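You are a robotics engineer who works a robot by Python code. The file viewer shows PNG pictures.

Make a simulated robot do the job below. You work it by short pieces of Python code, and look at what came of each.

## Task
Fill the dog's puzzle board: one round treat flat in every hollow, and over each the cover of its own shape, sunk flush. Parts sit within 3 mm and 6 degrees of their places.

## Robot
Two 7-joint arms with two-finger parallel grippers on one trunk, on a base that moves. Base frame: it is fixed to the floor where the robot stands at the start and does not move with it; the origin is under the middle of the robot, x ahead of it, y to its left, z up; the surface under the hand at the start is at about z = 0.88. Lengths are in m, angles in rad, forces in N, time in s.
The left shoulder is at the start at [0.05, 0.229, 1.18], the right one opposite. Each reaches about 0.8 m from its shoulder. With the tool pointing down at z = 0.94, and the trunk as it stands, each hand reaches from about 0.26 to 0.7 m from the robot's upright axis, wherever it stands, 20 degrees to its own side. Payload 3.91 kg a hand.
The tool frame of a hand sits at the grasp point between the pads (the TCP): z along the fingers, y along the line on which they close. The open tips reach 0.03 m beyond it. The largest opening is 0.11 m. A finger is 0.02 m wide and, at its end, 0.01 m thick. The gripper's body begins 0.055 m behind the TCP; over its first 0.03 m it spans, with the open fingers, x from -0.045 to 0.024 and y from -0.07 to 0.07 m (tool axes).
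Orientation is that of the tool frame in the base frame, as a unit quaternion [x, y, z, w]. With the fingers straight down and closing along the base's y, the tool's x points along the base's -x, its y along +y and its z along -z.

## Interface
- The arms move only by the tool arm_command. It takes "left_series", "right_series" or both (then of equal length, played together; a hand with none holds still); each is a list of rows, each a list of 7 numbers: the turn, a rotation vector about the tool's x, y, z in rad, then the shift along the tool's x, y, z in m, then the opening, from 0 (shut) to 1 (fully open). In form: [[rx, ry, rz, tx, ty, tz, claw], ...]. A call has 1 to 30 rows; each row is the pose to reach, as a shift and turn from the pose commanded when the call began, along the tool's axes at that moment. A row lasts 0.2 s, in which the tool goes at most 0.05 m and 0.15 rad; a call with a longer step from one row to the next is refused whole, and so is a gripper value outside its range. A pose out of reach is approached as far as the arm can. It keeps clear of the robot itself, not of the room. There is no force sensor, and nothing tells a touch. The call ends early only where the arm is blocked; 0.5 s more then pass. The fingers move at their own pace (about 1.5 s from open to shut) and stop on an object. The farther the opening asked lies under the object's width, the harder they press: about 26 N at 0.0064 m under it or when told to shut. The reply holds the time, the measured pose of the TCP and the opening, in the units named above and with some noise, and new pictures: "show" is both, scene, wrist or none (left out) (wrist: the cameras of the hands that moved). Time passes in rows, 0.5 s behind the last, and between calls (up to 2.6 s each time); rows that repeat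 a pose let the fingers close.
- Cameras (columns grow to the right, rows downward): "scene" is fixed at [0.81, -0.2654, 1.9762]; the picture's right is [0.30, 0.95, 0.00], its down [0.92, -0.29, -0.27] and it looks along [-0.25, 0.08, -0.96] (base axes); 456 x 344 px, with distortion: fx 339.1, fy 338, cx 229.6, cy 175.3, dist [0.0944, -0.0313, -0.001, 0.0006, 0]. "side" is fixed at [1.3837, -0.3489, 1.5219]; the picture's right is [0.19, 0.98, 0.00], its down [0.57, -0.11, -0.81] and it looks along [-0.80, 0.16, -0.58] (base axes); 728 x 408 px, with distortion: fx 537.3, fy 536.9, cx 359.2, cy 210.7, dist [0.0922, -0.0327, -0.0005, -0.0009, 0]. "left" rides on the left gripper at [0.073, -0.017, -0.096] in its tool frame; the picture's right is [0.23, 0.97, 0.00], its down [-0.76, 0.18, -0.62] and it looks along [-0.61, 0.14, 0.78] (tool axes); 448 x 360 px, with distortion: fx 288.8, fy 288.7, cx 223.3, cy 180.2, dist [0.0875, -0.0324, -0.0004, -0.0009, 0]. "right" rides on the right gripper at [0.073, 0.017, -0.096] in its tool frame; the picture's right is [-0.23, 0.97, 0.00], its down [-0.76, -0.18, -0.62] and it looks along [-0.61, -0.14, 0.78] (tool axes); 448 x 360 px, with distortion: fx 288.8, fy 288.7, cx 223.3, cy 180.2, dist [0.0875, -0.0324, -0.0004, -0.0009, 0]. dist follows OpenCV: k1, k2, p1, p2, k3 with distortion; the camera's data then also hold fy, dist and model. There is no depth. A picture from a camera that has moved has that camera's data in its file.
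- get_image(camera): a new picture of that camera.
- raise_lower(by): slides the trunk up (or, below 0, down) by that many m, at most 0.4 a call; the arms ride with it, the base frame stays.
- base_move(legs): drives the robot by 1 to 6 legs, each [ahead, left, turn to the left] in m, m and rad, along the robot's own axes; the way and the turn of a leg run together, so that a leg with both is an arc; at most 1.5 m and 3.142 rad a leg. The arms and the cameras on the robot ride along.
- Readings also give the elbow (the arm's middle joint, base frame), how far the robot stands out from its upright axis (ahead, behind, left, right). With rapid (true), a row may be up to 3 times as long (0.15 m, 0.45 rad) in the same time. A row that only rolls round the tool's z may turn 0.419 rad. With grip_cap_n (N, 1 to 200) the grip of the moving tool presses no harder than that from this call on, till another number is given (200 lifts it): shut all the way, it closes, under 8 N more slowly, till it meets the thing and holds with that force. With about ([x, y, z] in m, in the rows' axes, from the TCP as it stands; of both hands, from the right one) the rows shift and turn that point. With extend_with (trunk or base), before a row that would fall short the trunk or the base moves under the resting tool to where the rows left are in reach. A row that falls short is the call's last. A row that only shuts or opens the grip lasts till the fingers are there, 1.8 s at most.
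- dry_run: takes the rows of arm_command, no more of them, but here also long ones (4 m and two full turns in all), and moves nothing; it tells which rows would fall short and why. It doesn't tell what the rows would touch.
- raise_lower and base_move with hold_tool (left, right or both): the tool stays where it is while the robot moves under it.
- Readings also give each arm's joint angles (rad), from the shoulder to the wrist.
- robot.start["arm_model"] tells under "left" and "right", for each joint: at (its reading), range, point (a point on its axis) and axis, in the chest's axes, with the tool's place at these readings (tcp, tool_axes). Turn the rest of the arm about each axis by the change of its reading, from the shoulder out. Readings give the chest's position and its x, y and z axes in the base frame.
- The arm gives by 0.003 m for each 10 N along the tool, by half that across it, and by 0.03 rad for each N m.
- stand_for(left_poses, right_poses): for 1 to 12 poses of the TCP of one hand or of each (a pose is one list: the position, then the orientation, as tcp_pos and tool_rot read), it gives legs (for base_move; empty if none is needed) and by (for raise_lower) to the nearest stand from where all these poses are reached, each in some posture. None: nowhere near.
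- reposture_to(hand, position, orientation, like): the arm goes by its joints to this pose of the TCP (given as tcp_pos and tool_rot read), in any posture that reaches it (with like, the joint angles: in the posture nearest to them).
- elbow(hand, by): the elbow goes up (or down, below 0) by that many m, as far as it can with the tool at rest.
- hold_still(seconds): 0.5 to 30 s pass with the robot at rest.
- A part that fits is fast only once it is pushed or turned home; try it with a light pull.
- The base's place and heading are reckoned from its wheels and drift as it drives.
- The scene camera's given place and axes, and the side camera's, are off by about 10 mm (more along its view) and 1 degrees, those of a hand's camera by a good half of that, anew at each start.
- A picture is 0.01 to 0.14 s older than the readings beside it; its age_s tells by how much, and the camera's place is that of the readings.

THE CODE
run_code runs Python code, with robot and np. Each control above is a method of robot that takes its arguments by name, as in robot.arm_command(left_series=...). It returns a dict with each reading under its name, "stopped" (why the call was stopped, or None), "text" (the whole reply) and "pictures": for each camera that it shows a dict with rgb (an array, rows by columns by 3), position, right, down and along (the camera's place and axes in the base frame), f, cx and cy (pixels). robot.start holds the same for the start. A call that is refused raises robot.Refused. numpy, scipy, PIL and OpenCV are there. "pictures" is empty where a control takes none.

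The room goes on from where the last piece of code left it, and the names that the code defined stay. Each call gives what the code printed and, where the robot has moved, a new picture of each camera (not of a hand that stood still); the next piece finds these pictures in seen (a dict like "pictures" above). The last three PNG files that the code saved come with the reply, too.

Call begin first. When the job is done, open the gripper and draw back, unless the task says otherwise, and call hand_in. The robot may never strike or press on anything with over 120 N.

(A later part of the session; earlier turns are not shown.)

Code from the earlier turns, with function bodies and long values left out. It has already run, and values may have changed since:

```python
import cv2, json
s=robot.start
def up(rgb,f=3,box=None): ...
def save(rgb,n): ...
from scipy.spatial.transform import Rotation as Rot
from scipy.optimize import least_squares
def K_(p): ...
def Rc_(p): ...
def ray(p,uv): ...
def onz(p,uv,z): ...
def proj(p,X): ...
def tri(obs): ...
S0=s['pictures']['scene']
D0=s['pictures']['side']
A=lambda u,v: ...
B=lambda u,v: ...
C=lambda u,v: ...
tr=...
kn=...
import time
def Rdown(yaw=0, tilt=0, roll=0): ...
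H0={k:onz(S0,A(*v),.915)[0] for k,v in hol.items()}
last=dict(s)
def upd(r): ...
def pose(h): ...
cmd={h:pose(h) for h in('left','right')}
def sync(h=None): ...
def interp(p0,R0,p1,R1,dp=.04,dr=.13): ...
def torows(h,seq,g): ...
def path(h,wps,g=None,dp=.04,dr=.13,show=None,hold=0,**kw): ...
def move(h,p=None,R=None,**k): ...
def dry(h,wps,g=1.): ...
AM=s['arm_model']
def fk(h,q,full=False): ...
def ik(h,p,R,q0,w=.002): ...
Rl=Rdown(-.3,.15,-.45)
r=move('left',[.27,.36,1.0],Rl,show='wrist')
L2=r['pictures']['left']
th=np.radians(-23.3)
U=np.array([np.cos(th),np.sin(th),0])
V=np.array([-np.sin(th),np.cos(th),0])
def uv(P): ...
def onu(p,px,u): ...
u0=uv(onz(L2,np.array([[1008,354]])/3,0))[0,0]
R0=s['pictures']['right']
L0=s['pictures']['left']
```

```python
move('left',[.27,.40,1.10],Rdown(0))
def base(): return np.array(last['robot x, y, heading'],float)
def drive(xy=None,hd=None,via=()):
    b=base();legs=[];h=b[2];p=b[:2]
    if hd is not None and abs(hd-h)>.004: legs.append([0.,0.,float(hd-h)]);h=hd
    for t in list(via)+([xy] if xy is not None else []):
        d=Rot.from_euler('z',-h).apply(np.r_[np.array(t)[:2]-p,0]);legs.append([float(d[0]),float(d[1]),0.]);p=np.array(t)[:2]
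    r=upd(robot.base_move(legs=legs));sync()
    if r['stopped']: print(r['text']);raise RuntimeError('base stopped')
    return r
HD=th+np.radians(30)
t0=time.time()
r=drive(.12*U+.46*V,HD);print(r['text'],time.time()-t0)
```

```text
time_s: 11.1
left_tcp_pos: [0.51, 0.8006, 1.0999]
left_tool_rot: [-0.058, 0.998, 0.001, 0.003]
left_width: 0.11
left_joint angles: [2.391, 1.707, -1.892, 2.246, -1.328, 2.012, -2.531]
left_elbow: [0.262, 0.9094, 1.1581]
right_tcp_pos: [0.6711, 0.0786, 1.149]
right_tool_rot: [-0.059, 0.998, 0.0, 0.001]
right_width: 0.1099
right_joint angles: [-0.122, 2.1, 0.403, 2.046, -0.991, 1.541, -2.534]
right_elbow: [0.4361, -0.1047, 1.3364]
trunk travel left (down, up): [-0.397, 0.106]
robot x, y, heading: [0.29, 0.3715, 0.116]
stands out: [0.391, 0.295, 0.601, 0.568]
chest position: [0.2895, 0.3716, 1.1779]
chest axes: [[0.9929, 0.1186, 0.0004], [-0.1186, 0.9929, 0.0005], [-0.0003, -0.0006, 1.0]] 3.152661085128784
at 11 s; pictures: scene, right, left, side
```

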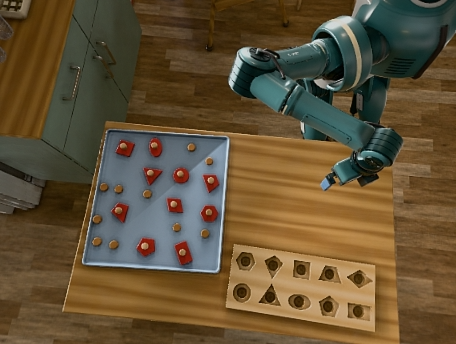

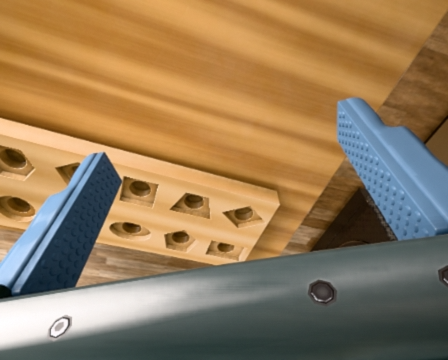

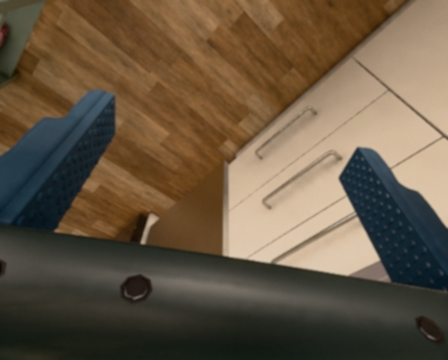

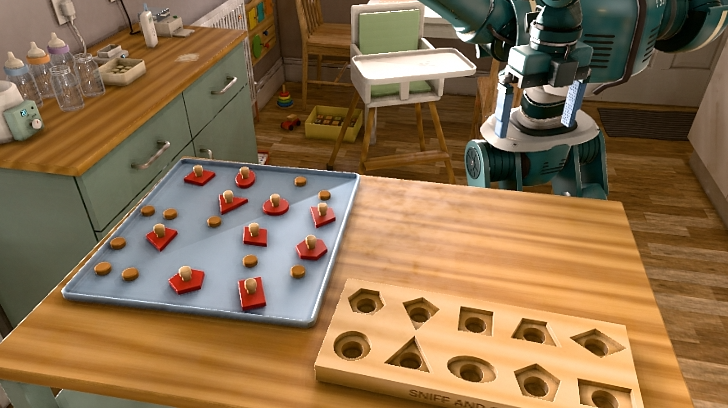

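```python
L=seen['left'];Rr=seen['right']
print('white cab',uv(onz(L,[[230,160],[320,80],[405,5]],0)))
print('left tcp',uv(pose('left')[0]),uv(last['left_elbow']))
print('table right edge',uv(onz(Rr,[[285,250],[435,25]],.88)))
print('hollows',uv(onz(Rr,[[139,189],[193,202],[242,215],[226,247]],.915)))
q=np.array(last['right_joint angles'])
def body(p,R,b=None):
    b=base() if b is None else b
    Rb=Rot.from_euler('z',b[2]);return Rb.inv().apply(np.array(p)-[b[0],b[1],last['chest position'][2]]),Rb.inv()*R
def W(u,v,z): return u*U+v*V+[0,0,z]
bs=np.r_[W(.22,.46,0)[:2],HD]
for k in('circ','rect','hex','rh'):
  for yw in (-1.5,-.75,0,.75,1.5):
    qq,e=ik('right',*body(np.r_[H0[k][:2],.95],Rdown(th+yw),bs),q);print(k,yw,qq.round(2),round(e,4))
```

```text
white cab [[ 0.6834  1.478   0.    ]
 [ 0.146   1.4722  0.    ]
 [-0.198   1.4708  0.    ]]
left tcp [[0.1517 0.937  1.0999]] [[-0.1191  0.9389  1.1581]]
table right edge [[0.9285 0.5727 0.88  ]
 [0.5177 0.5626 0.88  ]]
hollows [[0.82   0.28   0.915 ]
 [0.8227 0.3627 0.915 ]
 [0.8276 0.4452 0.915 ]
 [0.9123 0.4444 0.915 ]]
circ -1.5 [-0.95  2.07  0.21  0.97 -0.82  1.15 -1.59] 0.0001
circ -0.75 [-0.97  2.03  0.3   0.97 -0.9   1.18 -2.32] 0.0001
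circ 0 [-1.12  1.91  0.71  0.99 -1.21  1.29 -2.97] 0.0025
circ 0.75 [-0.61  1.93  0.09  1.5  -1.57  0.98 -2.97] 0.0898
circ 1.5 [-1.11  2.54 -0.66  0.97 -2.73 -1.04 -2.  ] 0.0002
rect -1.5 [-1.12  2.54  0.53  1.17 -0.86  0.99 -0.93] 0.0316
rect -0.75 [-1.12  2.54  0.53  1.17 -0.86  0.99 -1.68] 0.0316
rect 0 [-1.12  2.54  0.53  1.17 -0.86  0.99 -2.43] 0.0316
rect 0.75 [-1.12  2.54  0.58  1.23 -1.02  0.99 -2.97] 0.0398
rect 1.5 [-1.06  2.54  0.48  1.57 -1.6   0.72 -2.97] 0.1072
hex -1.5 [-0.28  2.01 -0.36  1.5  -1.02  1.   -1.37] 0.0
hex -0.75 [-0.19  1.91 -0.33  1.5  -1.16  1.1  -2.06] 0.0
hex 0 [-0.14  1.86 -0.32  1.5  -1.22  1.15 -2.79] 0.0
hex 0.75 [-0.07  1.92 -0.42  1.79 -1.57  1.01 -2.97] 0.0656
hex 1.5 [-0.78  2.54 -0.72  1.48 -2.83 -0.76 -2.1 ] 0.012
rh -1.5 [-1.05  2.54  0.53  1.43 -0.95  1.   -0.72] 0.0001
rh -0.75 [-1.05  2.53  0.53  1.43 -0.95  1.   -1.46] 0.0
rh 0 [-1.06  2.53  0.55  1.43 -0.96  1.01 -2.21] 0.0
rh 0.75 [-1.08  2.5   0.6   1.43 -1.01  1.04 -2.94] 0.0
rh 1.5 [-1.04  2.43  0.63  1.77 -1.57  0.93 -2.97] 0.0741
at 11 s; pictures: none, as the robot has not moved
```

```python
rng=np.random.default_rng(0)
lo,hi=np.array(AM['right']['range']).T
pb,Rb=body(np.r_[H0['rect'][:2],.95],Rdown(th-.5),bs)
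out=[]
for i in range(40):
    qq,e=ik('right',pb,Rb,rng.uniform(lo,hi),w=.0005)
    if e<.001:
        _,_,pts=fk('right',qq,True);out.append(np.r_[qq,pts[3],np.minimum(qq-lo,hi-qq).min()])
for o in sorted(out,key=lambda o:-o[-1]): print(o.round(2))
```

```text
[ 1.63  0.64 -1.88  0.87  1.79 -1.4   1.23  0.31 -0.4   0.01  0.61]
[ 1.66  0.63 -1.96  0.87  1.85 -1.37  1.22  0.31 -0.4   0.02  0.61]
[ 1.57  0.65 -1.73  0.87 -1.47  1.45 -1.91  0.31 -0.4  -0.    0.56]
[ 1.55  0.65 -1.69  0.87 -1.49  1.46 -1.9   0.31 -0.4  -0.01  0.55]
[ 1.52  0.66 -1.61  0.87  1.58 -1.49  1.24  0.31 -0.4  -0.01  0.52]
[ 1.32  0.62 -1.14  0.87 -1.91  1.65 -1.93  0.31 -0.4  -0.06  0.35]
[ 1.29  0.61 -1.05  0.87  1.17 -1.68  1.2   0.31 -0.39 -0.06  0.32]
[ 1.74 -0.13  2.15  0.87 -2.07 -1.27  0.41  0.36 -0.21  0.04  0.27]
[ 1.29 -0.14  1.05  0.87 -1.04 -1.73  0.41  0.35 -0.2  -0.08  0.26]
[ 1.35 -0.17  1.21  0.87  1.95  1.67 -2.76  0.35 -0.19 -0.06  0.23]
[ 1.59 -0.19  1.77  0.87 -1.71 -1.43  0.36  0.36 -0.19  0.    0.21]
[ 1.55 -0.2   1.69  0.87 -1.64 -1.46  0.35  0.36 -0.19 -0.01  0.2 ]
[ 1.17  0.52 -0.68  0.87 -2.29  1.8  -2.02  0.31 -0.37 -0.09  0.2 ]
[ 1.16  0.52 -0.67  0.87 -2.3   1.81 -2.02  0.31 -0.37 -0.1   0.2 ]
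[ 1.16  0.51 -0.65  0.87  0.83 -1.81  1.12  0.31 -0.37 -0.1   0.19]
[ 1.14  0.49 -0.59  0.87  0.77 -1.83  1.1   0.31 -0.37 -0.1   0.18]
[ 1.17 -0.04  0.69  0.87  2.47  1.86 -2.62  0.34 -0.23 -0.11  0.15]
[ 1.12  0.46 -0.49  0.87  0.67 -1.86  1.06  0.31 -0.36 -0.11  0.15]
[ 1.1   0.07  0.41  0.87 -0.36 -1.92  0.64  0.33 -0.26 -0.12  0.08]
[ 1.06  0.22  0.06  0.87  0.06 -1.95  0.82  0.32 -0.3  -0.13  0.06]
[ 1.86 -0.02  2.52  0.87 -2.47 -1.14  0.53  0.35 -0.24  0.07  0.05]
[ 1.86 -0.01  2.54  0.87  0.65  1.14 -2.61  0.35 -0.24  0.07  0.03]
[ 1.86  0.5  -2.54  0.87  2.35 -1.18  1.11  0.32 -0.37  0.06  0.03]
at 11 s; pictures: none, as the robot has not moved
```

```python
QN=np.array([1.63,0.64,-1.88,0.87,1.79,-1.4,1.23])
tp=W(.62,.30,1.15);tR=Rdown(th)
qq,e=ik('right',*body(tp,tR),QN);print(qq,e)
try:
    r=upd(robot.reposture_to(hand='right',position=list(map(float,tp)),orientation=list(map(float,tR.as_quat())),like=list(map(float,qq))));sync();print(r['text'])
except robot.Refused as ex: print('refused',ex)
```

```text
[ 2.0692  1.3679 -1.5831  1.9328  1.8489 -1.9754  1.1445] 3.0898371746310473e-05
time_s: 16.7
left_tcp_pos: [0.5115, 0.8015, 1.1007]
left_tool_rot: [-0.058, 0.998, 0.0, 0.003]
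left_width: 0.11
left_joint angles: [2.409, 1.719, -1.927, 2.255, -1.347, 2.004, -2.536]
left_elbow: [0.2611, 0.9104, 1.1589]
right_tcp_pos: [0.6873, 0.0302, 1.1505]
right_tool_rot: [0.201, 0.98, 0.001, 0.001]
right_width: 0.1099
right_joint angles: [1.892, 1.379, -1.4, 1.943, 1.82, -1.993, 1.15]
right_elbow: [0.4743, -0.1419, 1.2137]
trunk travel left (down, up): [-0.397, 0.106]
robot x, y, heading: [0.2903, 0.3717, 0.116]
stands out: [0.404, 0.295, 0.601, 0.592]
chest position: [0.2897, 0.3717, 1.1833]
chest axes: [[0.9929, 0.1186, -0.0002], [-0.1186, 0.9929, 0.0], [0.0002, 0.0, 1.0]]
at 17 s; pictures: scene, right, side
```

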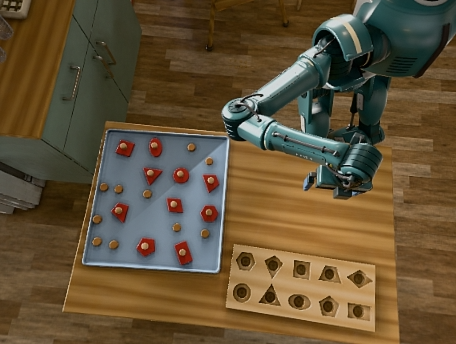

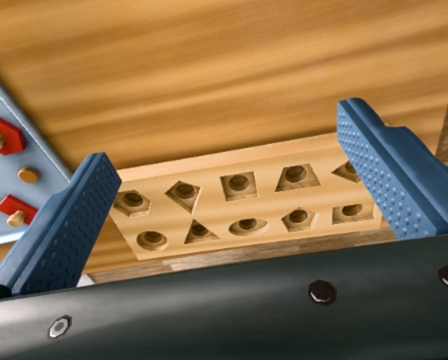

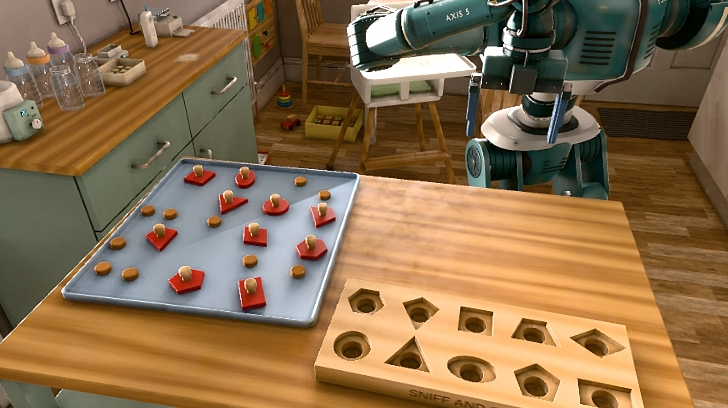

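```python
r=drive(W(.22,.46,0));print(base(),r['time_s'])
r=move('right',W(.80,.29,1.06),Rdown(th),show='wrist');print(r['text'])
save(up(r['pictures']['right']['rgb'],3),'a.png')
```

```text
time_s: 21.4
left_tcp_pos: [0.5947, 0.7685, 1.0998]
left_tool_rot: [-0.059, 0.998, 0.0, 0.003]
left_width: 0.11
left_joint angles: [2.409, 1.719, -1.927, 2.255, -1.347, 2.004, -2.536]
left_elbow: [0.3454, 0.8781, 1.1575]
right_tcp_pos: [0.7724, -0.0029, 1.1511]
right_tool_rot: [0.201, 0.98, 0.002, 0.001]
right_width: 0.1099
right_joint angles: [1.89, 1.379, -1.398, 1.943, 1.82, -1.993, 1.148]
right_elbow: [0.5566, -0.1728, 1.2123]
trunk travel left (down, up): [-0.404, 0.099]
robot x, y, heading: [0.377, 0.3419, 0.124]
stands out: [0.404, 0.295, 0.601, 0.592]
chest position: [0.3728, 0.34, 1.1839]
chest axes: [[0.9929, 0.1193, 0.0], [-0.1193, 0.9929, 0.0], [0.0, 0.0, 1.0]]
stopped in leg 1: the robot was blocked (the scanner: something stands in the base's way); the commanded pose is now the measured one
Traceback (most recent call last):
  File "code14", line 2, in <module>
    r=drive(W(.22,.46,0));print(base(),r['time_s'])
  File "code10", line 10, in drive
    if r['stopped']: print(r['text']);raise RuntimeError('base stopped')
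                                      ^^^^^^^^^^^^^^^^^^^^^^^^^^^^^^^^^^
RuntimeError: base stopped
at 21 s; pictures: scene, right, left, side
```

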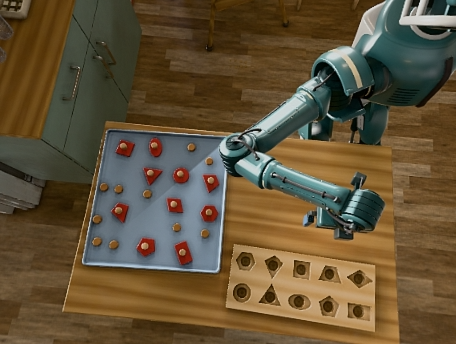

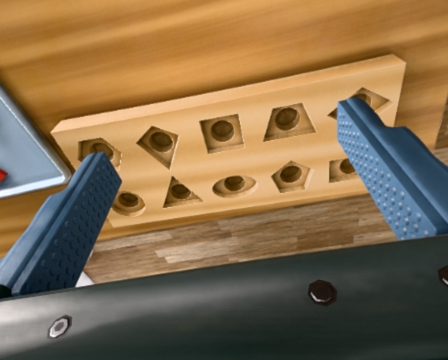

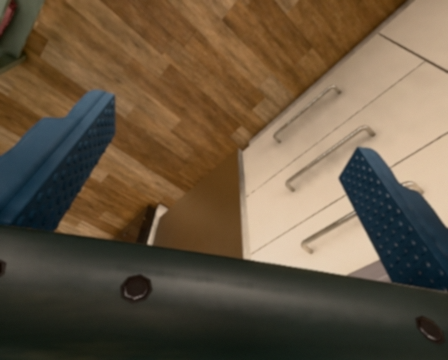

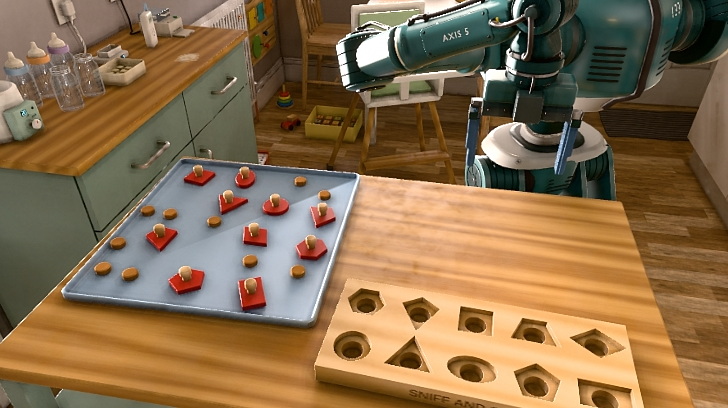

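```python
r=drive(W(.19,.46,0));print(base(),r['chest position'],r['time_s'])
r=move('right',W(.82,.29,1.04),Rdown(th),show='wrist');print(r['text'])
save(up(r['pictures']['right']['rgb'],3),'a.png')
```

```text
[0.3507 0.3406 0.123 ] [0.3522, 0.3458, 1.1841] 22.5
time_s: 24.0
left_tcp_pos: [0.5744, 0.7731, 1.0998]
left_tool_rot: [-0.059, 0.998, 0.0, 0.003]
left_width: 0.11
left_joint angles: [2.409, 1.719, -1.927, 2.255, -1.347, 2.004, -2.536]
left_elbow: [0.3255, 0.8829, 1.1581]
right_tcp_pos: [0.8669, -0.0605, 1.0388]
right_tool_rot: [0.201, 0.98, 0.002, 0.001]
right_width: 0.1099
right_joint angles: [1.634, 1.243, -1.51, 1.485, 1.583, -1.691, 0.768]
right_elbow: [0.5832, -0.1485, 1.1936]
right joints allow a turn about the tool's z of: [2.094, -3.665]
trunk travel left (down, up): [-0.404, 0.099]
robot x, y, heading: [0.3506, 0.3406, 0.121]
stands out: [0.511, 0.295, 0.601, 0.571]
chest position: [0.3526, 0.3456, 1.1841]
chest axes: [[0.9929, 0.1193, 0.0001], [-0.1193, 0.9929, 0.0], [-0.0001, 0.0, 1.0]]
at 24 s; pictures: scene, right, left, side, a.png
```

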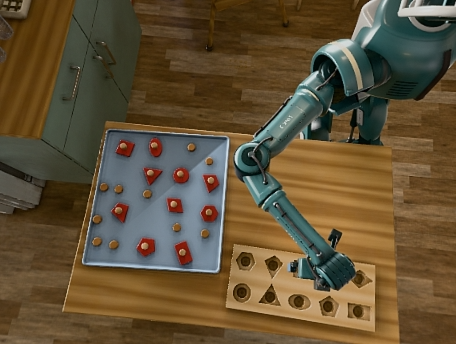

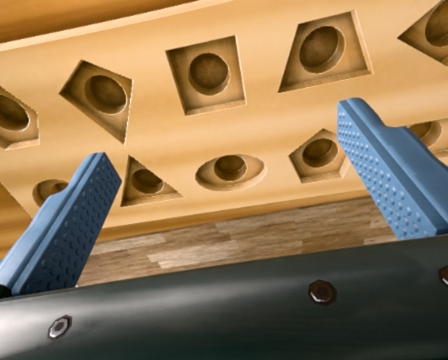

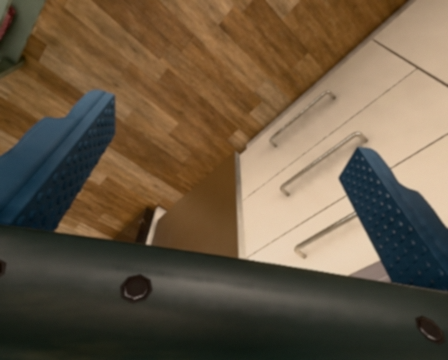

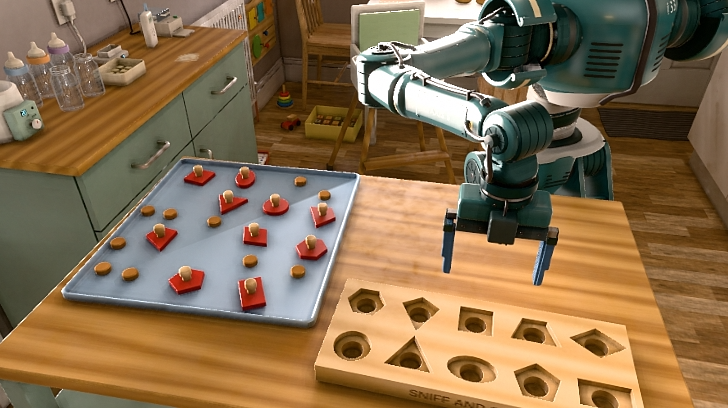

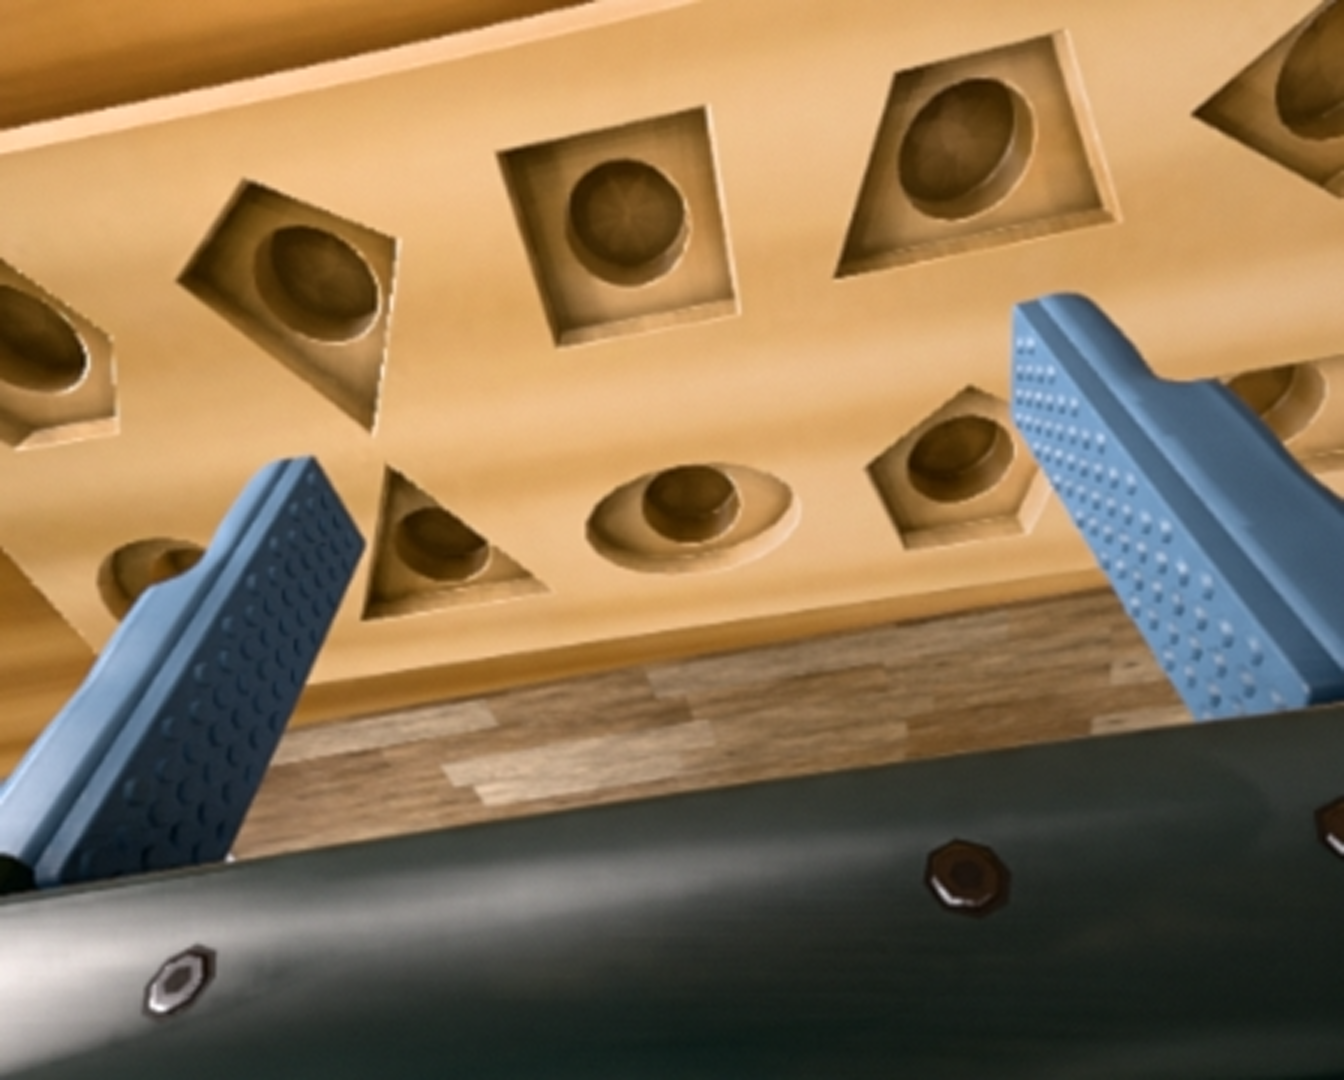

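```python
for i in range(4):
    r=robot.get_image(camera='right');p=r['pictures']['right'];print(list(r.keys()) if i==0 else '',r.get('time_s'),p['position'],p['right'],p['along'],r.get('right_tcp_pos'))
print(cmd['right'][0],cmd['right'][1].as_quat())
print(r['text'])
```

```text
['stopped', 'text', 'taken', 'pictures'] None [ 0.8084 -0.0153  1.1358] [0.5927 0.8053 0.0029] [ 0.5023 -0.3669 -0.7829] None
 None [ 0.8084 -0.0153  1.1358] [0.5927 0.8053 0.0029] [ 0.5023 -0.3669 -0.7829] None
 None [ 0.8084 -0.0153  1.1358] [0.5927 0.8053 0.0029] [ 0.5023 -0.3669 -0.7829] None
 None [ 0.8084 -0.0153  1.1358] [0.5927 0.8053 0.0029] [ 0.5023 -0.3669 -0.7829] None
[ 0.8678 -0.058   1.04  ] [0.2019 0.9794 0.     0.    ]
taken
at 24 s; pictures: none, as the robot has not moved
```

```python
for i in range(6):
    r=upd(robot.hold_still(seconds=.5));p=robot.get_image(camera='right')['pictures']['right']
    print(r['time_s'],r['right_tcp_pos'],r['right_tool_rot'],r['chest position'],r['robot x, y, heading'],p['position'],p['right'],p['along'])
```

```text
24.5 [0.8674, -0.0606, 1.0385] [0.201, 0.98, 0.001, 0.002] [0.3525, 0.3456, 1.1841] [0.3506, 0.3406, 0.123] [ 0.808  -0.0161  1.1359] [0.5921 0.8059 0.0031] [ 0.5041 -0.3674 -0.7816]
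25.0 [0.8673, -0.0605, 1.0385] [0.201, 0.98, 0.002, 0.001] [0.3526, 0.3455, 1.1841] [0.3506, 0.3406, 0.123] [ 0.808  -0.0161  1.1359] [0.5921 0.8059 0.0031] [ 0.504  -0.3673 -0.7817]
25.5 [0.8673, -0.0606, 1.0385] [0.201, 0.98, 0.002, 0.001] [0.3526, 0.3455, 1.1841] [0.3506, 0.3406, 0.123] [ 0.808  -0.0161  1.1359] [0.5923 0.8058 0.0031] [ 0.5039 -0.3674 -0.7818]
26.0 [0.8673, -0.0606, 1.0385] [0.201, 0.98, 0.002, 0.001] [0.3526, 0.3455, 1.1841] [0.3506, 0.3406, 0.123] [ 0.808  -0.0161  1.1359] [0.5923 0.8058 0.0031] [ 0.5039 -0.3674 -0.7817]
26.5 [0.8673, -0.0606, 1.0385] [0.201, 0.98, 0.002, 0.001] [0.3526, 0.3455, 1.1841] [0.3506, 0.3406, 0.123] [ 0.808  -0.0161  1.1359] [0.5923 0.8058 0.0031] [ 0.5039 -0.3674 -0.7817]
27.0 [0.8673, -0.0606, 1.0385] [0.201, 0.98, 0.002, 0.001] [0.3526, 0.3455, 1.1841] [0.3506, 0.3406, 0.123] [ 0.808  -0.0161  1.1359] [0.5922 0.8058 0.0031] [ 0.5039 -0.3674 -0.7817]
at 27 s; pictures: scene, side
```

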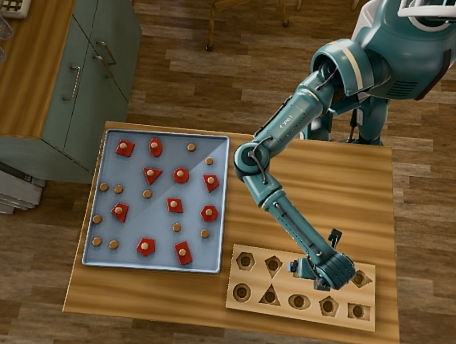

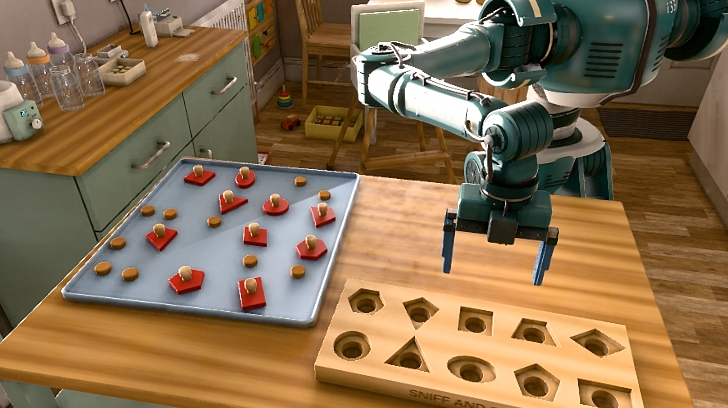

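```python
def shot(t=.5,cam='right'):
    r=upd(robot.hold_still(seconds=t));p=dict(robot.get_image(camera=cam)['pictures'][cam])
    p['tcp'],p['rot']=pose('right');p['q']=np.array(r['right_joint angles']);p['w']=r['right_width'];p['chest']=np.array(r['chest position']);p['t']=r['time_s']
    return p
sync()
CAL=[]
plan=[(.82,.29,1.04,0,0,0),(.85,.20,1.01,0,0,0),(.85,.38,1.01,0,0,0),(.80,.42,1.06,.4,0,0),(.80,.15,1.06,-.4,0,0),
(.85,.30,1.08,0,-.3,0),(.87,.35,1.03,-1.0,0,0),(.87,.42,1.02,-1.57,0,0),(.86,.22,1.02,-1.57,0,0),(.86,.3,1.0,-.6,0,.2),
(.88,.29,1.0,0,0,0),(.86,.24,1.03,.8,0,0),(.86,.12,1.02,1.57,0,0),(.86,.33,1.02,1.57,0,0),(.84,.29,1.10,1.57,-.25,0),(.88,.25,1.01,2.3,0,0),(.88,.3,1.02,3.0,0,0),(.87,.19,1.0,3.0,0,0),(.86,.39,1.0,3.0,0,0)]
for u_,v_,z_,yw,tl,rl in plan:
    wp=[(W(u_,v_,z_),Rdown(th+yw,tl,rl))]
    d=dry('right',wp)
    if 'every row' not in d: print(u_,v_,z_,yw,d);continue
    path('right',wp);p=shot();CAL.append(p)
    print(len(CAL)-1,p['t'],((p['tcp']-cmd['right'][0])*1e3).round(1),p['q'],p['chest'])
def sheet(ps,n,cols=4,f=1):
    ims=[p['rgb'] if isinstance(p,dict) else p for p in ps]
    while len(ims)%cols: ims.append(np.zeros_like(ims[0]))
    im=np.vstack([np.hstack(ims[i:i+cols]) for i in range(0,len(ims),cols)]);save(up(im,f) if f!=1 else im,n)
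sheet([p['rgb'][:300] for p in CAL],'a.png')
```

```text
0 28.1 [ 1.   2.9 -0.1] [ 1.637  1.23  -1.51   1.482  1.581 -1.703  0.777] [0.3526 0.3455 1.1841]
1 29.7 [1.1 1.  1.6] [ 1.56   1.321 -1.513  1.295  1.552 -1.623  0.497] [0.3549 0.3443 1.1873]
2 31.7 [0.9 1.5 0. ] [ 1.587  0.955 -1.546  1.271  1.567 -1.616  0.841] [0.3529 0.3449 1.1856]
3 33.4 [1.9 2.2 0.3] [ 1.67   0.944 -1.515  1.464  1.614 -1.721  0.656] [0.3537 0.3446 1.1869]
4 35.7 [0.  2.2 1.4] [ 1.623  1.527 -1.424  1.485  1.557 -1.772  0.887] [0.3537 0.3447 1.1869]
5 37.5 [ 0.8  1.8 -0.4] [ 1.716  0.93  -1.531  0.904  1.7   -2.009  0.555] [0.3527 0.3442 1.1791]
6 40.2 [ 0.7 -0.4  0.5] [ 1.632  0.97  -1.548  1.169  1.573 -1.658  1.726] [0.3528 0.3459 1.1835]
7 42.0 [1.4 0.9 0.4] [ 1.613  0.799 -1.562  1.084  1.578 -1.625  2.384] [0.3532 0.3436 1.1858]
8 44.2 [0.7 1.1 0.3] [ 1.583  1.257 -1.515  1.248  1.55  -1.642  2.089] [0.3537 0.3444 1.1896]
9 46.6 [1.9 0.9 0.2] [ 1.468  1.236 -1.445  1.398  1.585 -1.405  1.283] [0.3537 0.3443 1.1896]
10 48.6 [1.1 0.  0.7] [ 1.531  1.075 -1.511  1.145  1.545 -1.585  0.599] [0.3541 0.3455 1.1929]
11 50.8 [-0.2  0.8 -0.8] [ 1.555  1.223 -1.454  1.257  1.534 -1.67  -0.239] [0.3541 0.3455 1.1929]
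12 53.0 [0.7 0.3 1.5] [ 1.51   1.374 -1.422  1.112  1.515 -1.651 -1.309] [0.3541 0.3456 1.1929]
13 55.1 [-1.   0.4  1.4] [ 1.574  1.052 -1.508  1.262  1.55  -1.641 -0.834] [0.3532 0.3443 1.192 ]
14 56.6 [-0.   0.2  1.4] [ 1.738  1.059 -1.517  1.33   1.412 -1.962 -0.824] [0.3532 0.3443 1.192 ]
15 58.9 [1.7 0.9 1.3] [ 1.532  1.145 -1.492  1.143  1.534 -1.607 -1.775] [0.354  0.3445 1.1953]
16 60.9 [0.5 0.  0.7] [ 1.532  1.054 -1.456  1.148  1.515 -1.639 -2.381] [0.354  0.3445 1.1953]
17 62.4 [0.7 0.4 0.6] [ 1.452  1.269 -1.435  1.166  1.524 -1.578 -2.578] [0.3551 0.3442 1.2008]
18 64.5 [-0.4 -0.1 -1. ] [ 1.445  0.909 -1.389  1.213  1.464 -1.623 -2.178] [0.3551 0.3441 1.2008]
at 64 s; pictures: scene, right, side, a.png
```

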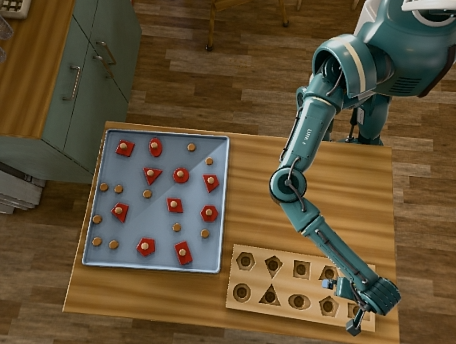

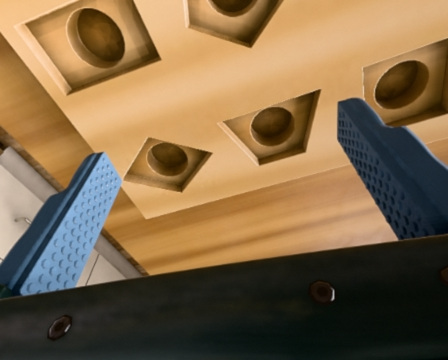

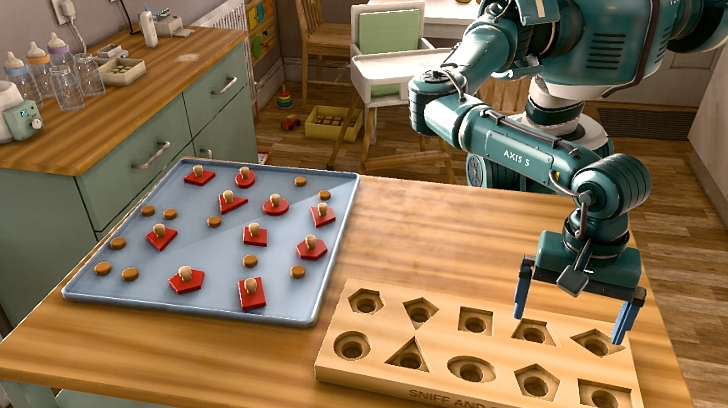

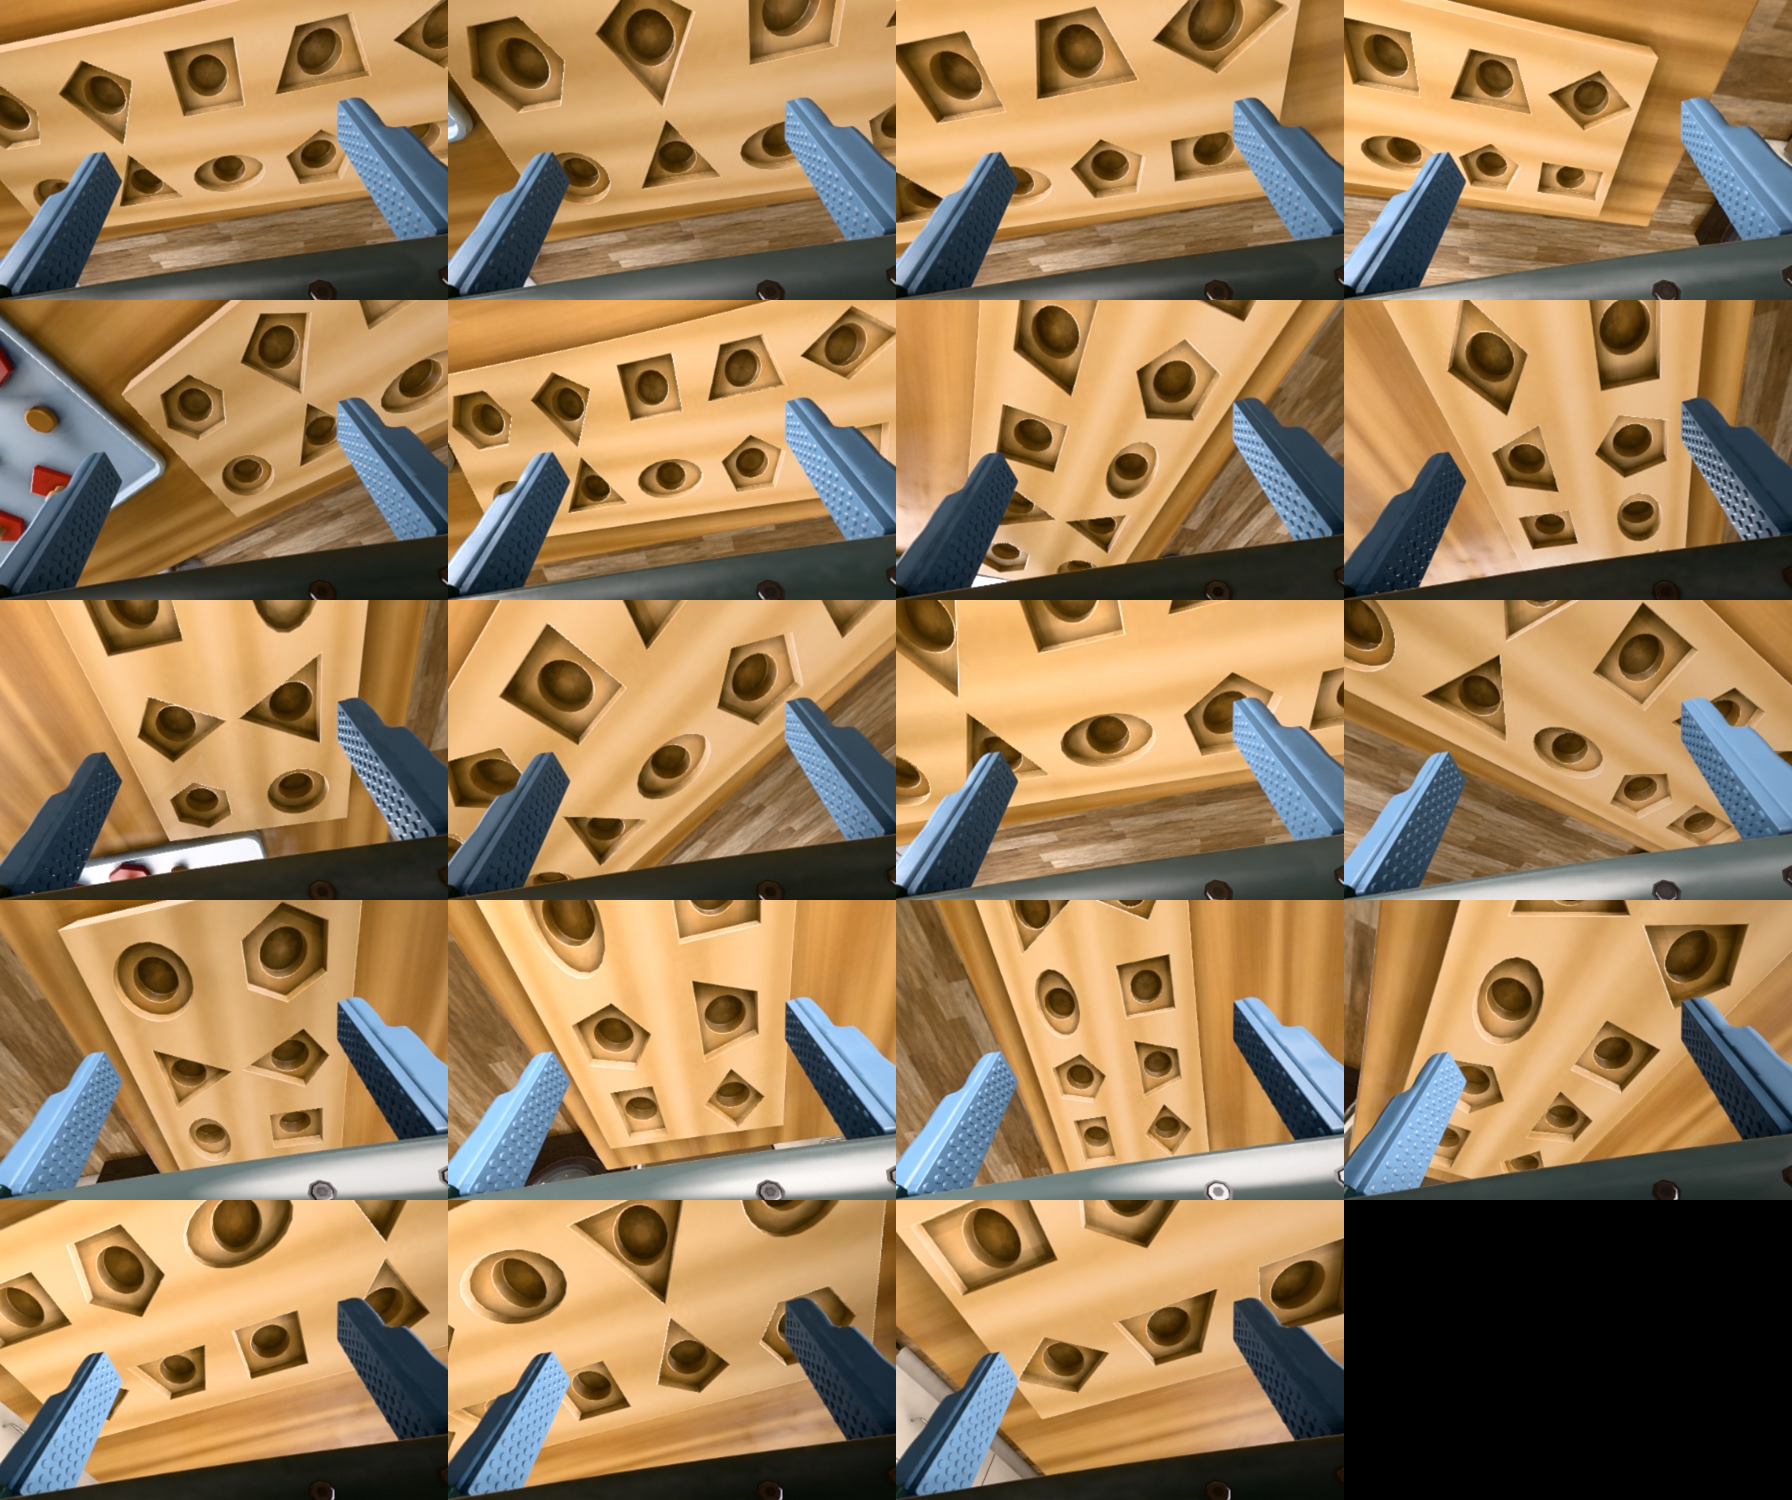

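```python
import pickle
pickle.dump(CAL,open('CAL.pkl','wb'))
Ms=Rot.from_matrix([p['rot'].as_matrix().T@Rc_(p) for p in CAL]);M0=Ms.mean()
print(M0.as_matrix().T,np.degrees((M0.inv()*Ms).magnitude()).round(2))
def toolR(p): return Rot.from_matrix(Rc_(p))*M0.inv()
cs=np.array([toolR(p).inv().apply(p['position']-p['tcp']) for p in CAL]);C0=cs.mean(0);print(C0,cs.std(0))
HE=np.zeros(6)
def cam(p,he=None,d=None):
    he=HE if he is None else he
    Rt=toolR(p);t=p['position']-Rt.apply(C0)
    if d is not None: Rt=Rot.from_rotvec(d[3:])*Rt;t=t+d[:3]
    R=(Rt*Rot.from_rotvec(he[3:])*M0).as_matrix()
    o=dict(p);o.update(position=t+Rt.apply(C0+he[:3]),right=R[:,0],down=R[:,1],along=R[:,2],Rt=Rt,T=t);return o
MASK=np.ones((360,448),np.uint8)
cv2.fillPoly(MASK,[np.array([[0,258],[45,192],[62,182],[88,149],[107,148],[125,181],[80,284],[448,229],[448,360],[0,360]])],0)
cv2.fillPoly(MASK,[np.array([[334,98],[360,93],[388,122],[411,122],[448,160],[448,250],[396,243],[333,140]])],0)
names=list(H0)
Hi={k:W(.820+.092*(i>=5)+.003*(i%5),.114+.083*(i%5),.905) for i,k in enumerate(names)}
obs=[]
for j,p in enumerate(CAL):
    g=cv2.GaussianBlur(p['rgb'][...,0].astype(np.float32),(0,0),1)
    b=((g<120)&(MASK>0)).astype(np.uint8);b=cv2.morphologyEx(b,cv2.MORPH_OPEN,cv2.getStructuringElement(cv2.MORPH_ELLIPSE,(11,11)))
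    n,lab,st,ce=cv2.connectedComponentsWithStats(b)
    bad=set(lab[cv2.erode(MASK,np.ones((7,7)),borderValue=0)==0])
    for i in range(1,n):
        if i in bad: continue
        X=onz(p,ce[i],.905)[0];k=min(names,key=lambda k:np.linalg.norm(Hi[k]-X))
        if np.linalg.norm(Hi[k]-X)<.025: obs.append((j,names.index(k),ce[i]))
print(len(obs))
def f(x):
    cs=[cam(p,x[:6]) for p in CAL];P=np.c_[x[7:].reshape(10,2),np.full(10,x[6])]
    return np.concatenate([proj(cs[j],P[k])[0]-c for j,k,c in obs])
r=least_squares(f,np.r_[np.zeros(6),.905,np.array([Hi[k][:2] for k in names]).ravel()],loss='soft_l1',x_scale=.001)
print(r.x[:7],np.std(r.fun));HE=r.x[:6].copy();P=np.c_[r.x[7:].reshape(10,2),np.full(10,r.x[6])];print(uv(P))
def rectify(c,z,u0,u1,v0,v1,res=.0004,mask=MASK):
    uu,vv=np.meshgrid(np.arange(u0,u1,res),np.arange(v0,v1,res),indexing='ij')
    X=uu.reshape(-1,1)*U+vv.reshape(-1,1)*V+[0,0,z];px=proj(c,X).astype(np.float32)
    cc=(X-c['position'])@Rc_(c);px[(cc[:,2]<.02)|(np.hypot(cc[:,0],cc[:,1])>1.1*cc[:,2])]=-100
    px=px.reshape(*uu.shape,2)
    return cv2.remap(c['rgb'],px[...,0],px[...,1],cv2.INTER_CUBIC),cv2.remap(mask,px[...,0],px[...,1],cv2.INTER_NEAREST)
def mosaic(cs,z,*a,**k):
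    acc=0;w=0
    for c in cs:
        im,m=rectify(c,z,*a,**k);acc=acc+im*m[...,None].astype(float);w=w+m.astype(float)
    return (acc/np.maximum(w,1)[...,None]).astype(np.uint8)
save(np.vstack([mosaic([cam(p) for p in CAL],z,.76,.98,.04,.52) for z in (r.x[6]+.008,r.x[6]+.014)]),'a.png')
```

```text
[[-0.2275  0.9738  0.0001]
 [-0.7618 -0.1779 -0.6229]
 [-0.6066 -0.1417  0.7823]] [0.1  0.09 0.07 0.21 0.28 0.15 0.1  0.12 0.1  0.02 0.07 0.13 0.2  0.1  0.13 0.09 0.2  0.22 0.16]
[ 0.0721  0.0167 -0.0962] [0.0009 0.0011 0.0008]
87
[-0.0013  0.0023  0.0006 -0.006   0.0067  0.0098  0.9062] 5.152848446545524
[[0.8123 0.1108 0.9062]
 [0.8117 0.1906 0.9062]
 [0.8186 0.2789 0.9062]
 [0.8219 0.3621 0.9062]
 [0.8254 0.4462 0.9062]
 [0.9028 0.1018 0.9062]
 [0.9063 0.1895 0.9062]
 [0.9092 0.276  0.9062]
 [0.913  0.3597 0.9062]
 [0.9154 0.442  0.9062]]
at 64 s; pictures: a.png
```

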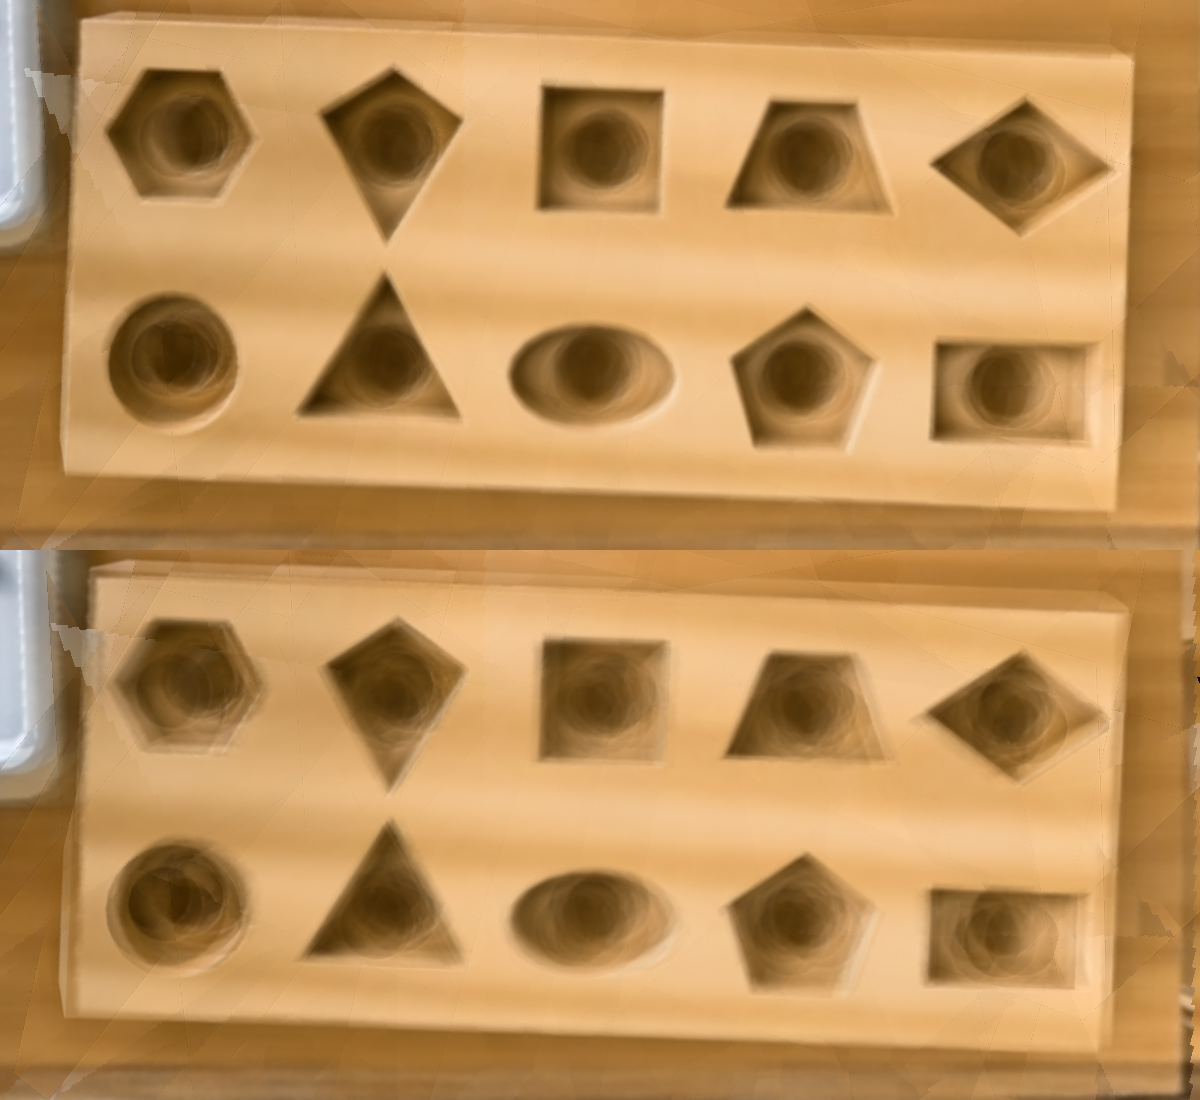

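```python
from scipy.ndimage import map_coordinates,gaussian_filter1d
def edges(c,X,T,w=3.,mask=MASK,chan=None,sign=0,thr=6.,sig=.5):
    """X pts, T outward direction (3D, in plane), returns idx,found px,normal px,strength"""
    cc=(X-c['position'])@Rc_(c);ok=(cc[:,2]>.02)&(np.hypot(cc[:,0],cc[:,1])<1.05*cc[:,2])
    a=proj(c,X);tan=np.cross([0,0,1.],T);t=proj(c,X+tan*1e-4)-a;t/=np.linalg.norm(t,axis=1,keepdims=True)
    n=np.c_[t[:,1],-t[:,0]];n*=np.sign(((proj(c,X+T*1e-4)-a)*n).sum(1))[:,None]
    Hh,Ww=c['rgb'].shape[:2]
    for k in(-w-1,0,w+1):
        b=a+n*k;ok&=(b[:,0]>2)&(b[:,0]<Ww-3)&(b[:,1]>2)&(b[:,1]<Hh-3)
        bi=np.where(ok[:,None],b,0).round().astype(int)
        if mask is not None: ok&=mask[bi[:,1],bi[:,0]]>0
    i=np.flatnonzero(ok);a,n,t=a[i],n[i],t[i]
    if len(i)==0: return i,a,n,np.zeros(0)
    ss=np.arange(-w-1.5,w+1.51,.25)
    pts=a[:,None,None]+n[:,None,None]*ss[None,:,None,None]+t[:,None,None]*np.array([-1.,0,1])[None,None,:,None]
    im=c['rgb'].astype(np.float32);im=im if chan is None else chan(im)[...,None]
    pr=np.stack([map_coordinates(im[...,k],[pts[...,1],pts[...,0]],order=1,mode='nearest').mean(2) for k in range(im.shape[2])],-1)
    d=gaussian_filter1d(pr,sig*4,axis=1,order=1,mode='nearest')*4
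    g=np.sqrt((d**2).mean(2)) if sign==0 else sign*d.mean(2)
    gg=g[:,6:-6];j=gg.argmax(1)+6;r_=np.arange(len(j));g0,g1,g2=g[r_,j-1],g[r_,j],g[r_,j+1]
    good=(j>6)&(j<len(ss)-7)&(g1>thr)
    off=ss[j]+.25*.5*(g0-g2)/np.minimum(g0-2*g1+g2,-1e-6)
    return i[good],(a+n*off[:,None])[good],n[good],g1[good]
def outline(kind,par,n=8):
    if kind in('circ','oval'):
        m=5*n;t=np.arange(m)*2*np.pi/m
        cx,cy,a,b,ph=par if kind=='oval' else (*par,par[2],0)
        Rm=np.array([[np.cos(ph),-np.sin(ph)],[np.sin(ph),np.cos(ph)]])
        P=np.c_[a*np.cos(t),b*np.sin(t)]@Rm.T+[cx,cy];N=np.c_[b*np.cos(t),a*np.sin(t)]@Rm.T
    else:
        Vt=np.reshape(par,(-1,2));E=np.roll(Vt,-1,0)-Vt;f=np.linspace(.12,.88,n)
        P=(Vt[:,None]+E[:,None]*f[None,:,None]).reshape(-1,2);N=np.repeat(np.c_[E[:,1],-E[:,0]],n,0)
        N=N*np.sign(((P-Vt.mean(0))*N).sum(1))[:,None]
    return P,N/np.linalg.norm(N,axis=1,keepdims=True)
def m2w(x,y): return W(.76+y*.0004,.04+x*.0004,0)[:2]
px={'hex':[(146,68),(221,70),(257,135),(218,201),(143,199),(106,132)],'kite':[(394,65),(464,120),(388,244),(319,116)],'sq':[(541,85),(665,89),(662,213),(537,209)],'trap':[(771,99),(858,101),(896,215),(724,208)],'rh':[(1027,96),(1115,169),(1022,237),(930,163)],'tri':[(385,269),(463,420),(296,414)],'pent':[(808,303),(880,360),(849,451),(753,447),(730,356)],'rect':[(934,340),(1099,343),(1094,447),(930,440)]}
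SH={k:np.array([m2w(*a) for a in v]).ravel() for k,v in px.items()}
SH['circ']=np.r_[m2w(173,362),.027];SH['oval']=np.r_[m2w(594,376),.034,.021,th+np.pi/2-.035]
ZB=.914
def boardpts(SH,z):
    o=[outline(k,SH[k]) for k in names];P=np.vstack([a for a,b in o]);N=np.vstack([b for a,b in o])
    return np.c_[P,np.full(len(P),z)],np.c_[N,np.zeros(len(N))]
def projd(c,X,d):
    # camera perturbed by d (shift, rotvec about camera centre)
    Rm=cv2.Rodrigues(np.array(d[3:],float))[0];o=c['position'];return proj(c,(X-o-d[:3])@Rm+o)
X,N=boardpts(SH,ZB);DV=np.zeros((len(CAL),6));CS=[cam(p) for p in CAL]
def moved(c,d):
    Rm=cv2.Rodrigues(np.array(d[3:],float))[0];o=dict(c);R=Rm@Rc_(c);o.update(position=c['position']+d[:3],right=R[:,0],down=R[:,1],along=R[:,2]);return o
for j,c in enumerate(CS):
    for w in(6,4,2.5):
        i,a,n,g=edges(moved(c,DV[j]),X,N,w)
        r=least_squares(lambda d:np.r_[((projd(c,X[i],d)-a)*n).sum(1),d[:3]/.003,d[3:]/.01],DV[j],loss='cauchy',f_scale=w/5,x_scale=.001);DV[j]=r.x
    print(j,len(i),np.median(abs(r.fun)).round(2),(DV[j]*1e3).round(1))
```

```text
0 222 0.34 [ -1.9   2.1  -3.6  -8.2 -11.8   2. ]
1 152 0.31 [ -5.6   2.   -5.6 -13.  -22.    5.1]
2 160 0.39 [-1.5  1.9 -2.1 -4.4 -8.6 -2.3]
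3 176 0.32 [ -3.9   0.3  -1.    3.1 -11.5   1.1]
4 149 0.24 [ -3.9   2.3  -5.3 -16.2 -14.4   1.8]
5 239 0.33 [-2.7  0.5 -0.8 -1.2 -8.6  2.9]
6 210 0.26 [ 0.2  2.  -1.2 -6.3 -2.8  2.8]
7 185 0.24 [ 1.9  0.8 -0.9 -1.7  5.9 -2. ]
8 164 0.28 [-1.1  1.2 -0.2 -1.1 -3.3  2.8]
9 158 0.48 [ -0.1   2.5  -3.8 -12.5  -2.6  -0.3]
10 131 0.44 [-1.9  0.8 -2.7 -4.5 -4.7  0.5]
11 179 0.39 [-2.3 -0.7 -2.6  2.3 -5.1  3.3]
12 202 0.41 [-1.6 -1.  -2.7  2.6 -3.2  1.9]
13 157 0.38 [-1.9 -0.9 -2.1  8.7 -4.5 -3.8]
14 173 0.28 [-0.3 -1.4 -0.5  3.4  2.1  1.9]
15 183 0.38 [ 1.7 -2.5 -3.3 13.2  3.5  3.2]
16 167 0.46 [ 3.5 -3.1 -4.4 15.5 12.8  0.8]
17 150 0.45 [ 2.9 -1.9 -3.7 13.3 12.3  2.6]
18 111 0.3 [ 3.3 -0.8 -4.   4.4 13.1  0.2]
at 64 s; pictures: none, as the robot has not moved
```

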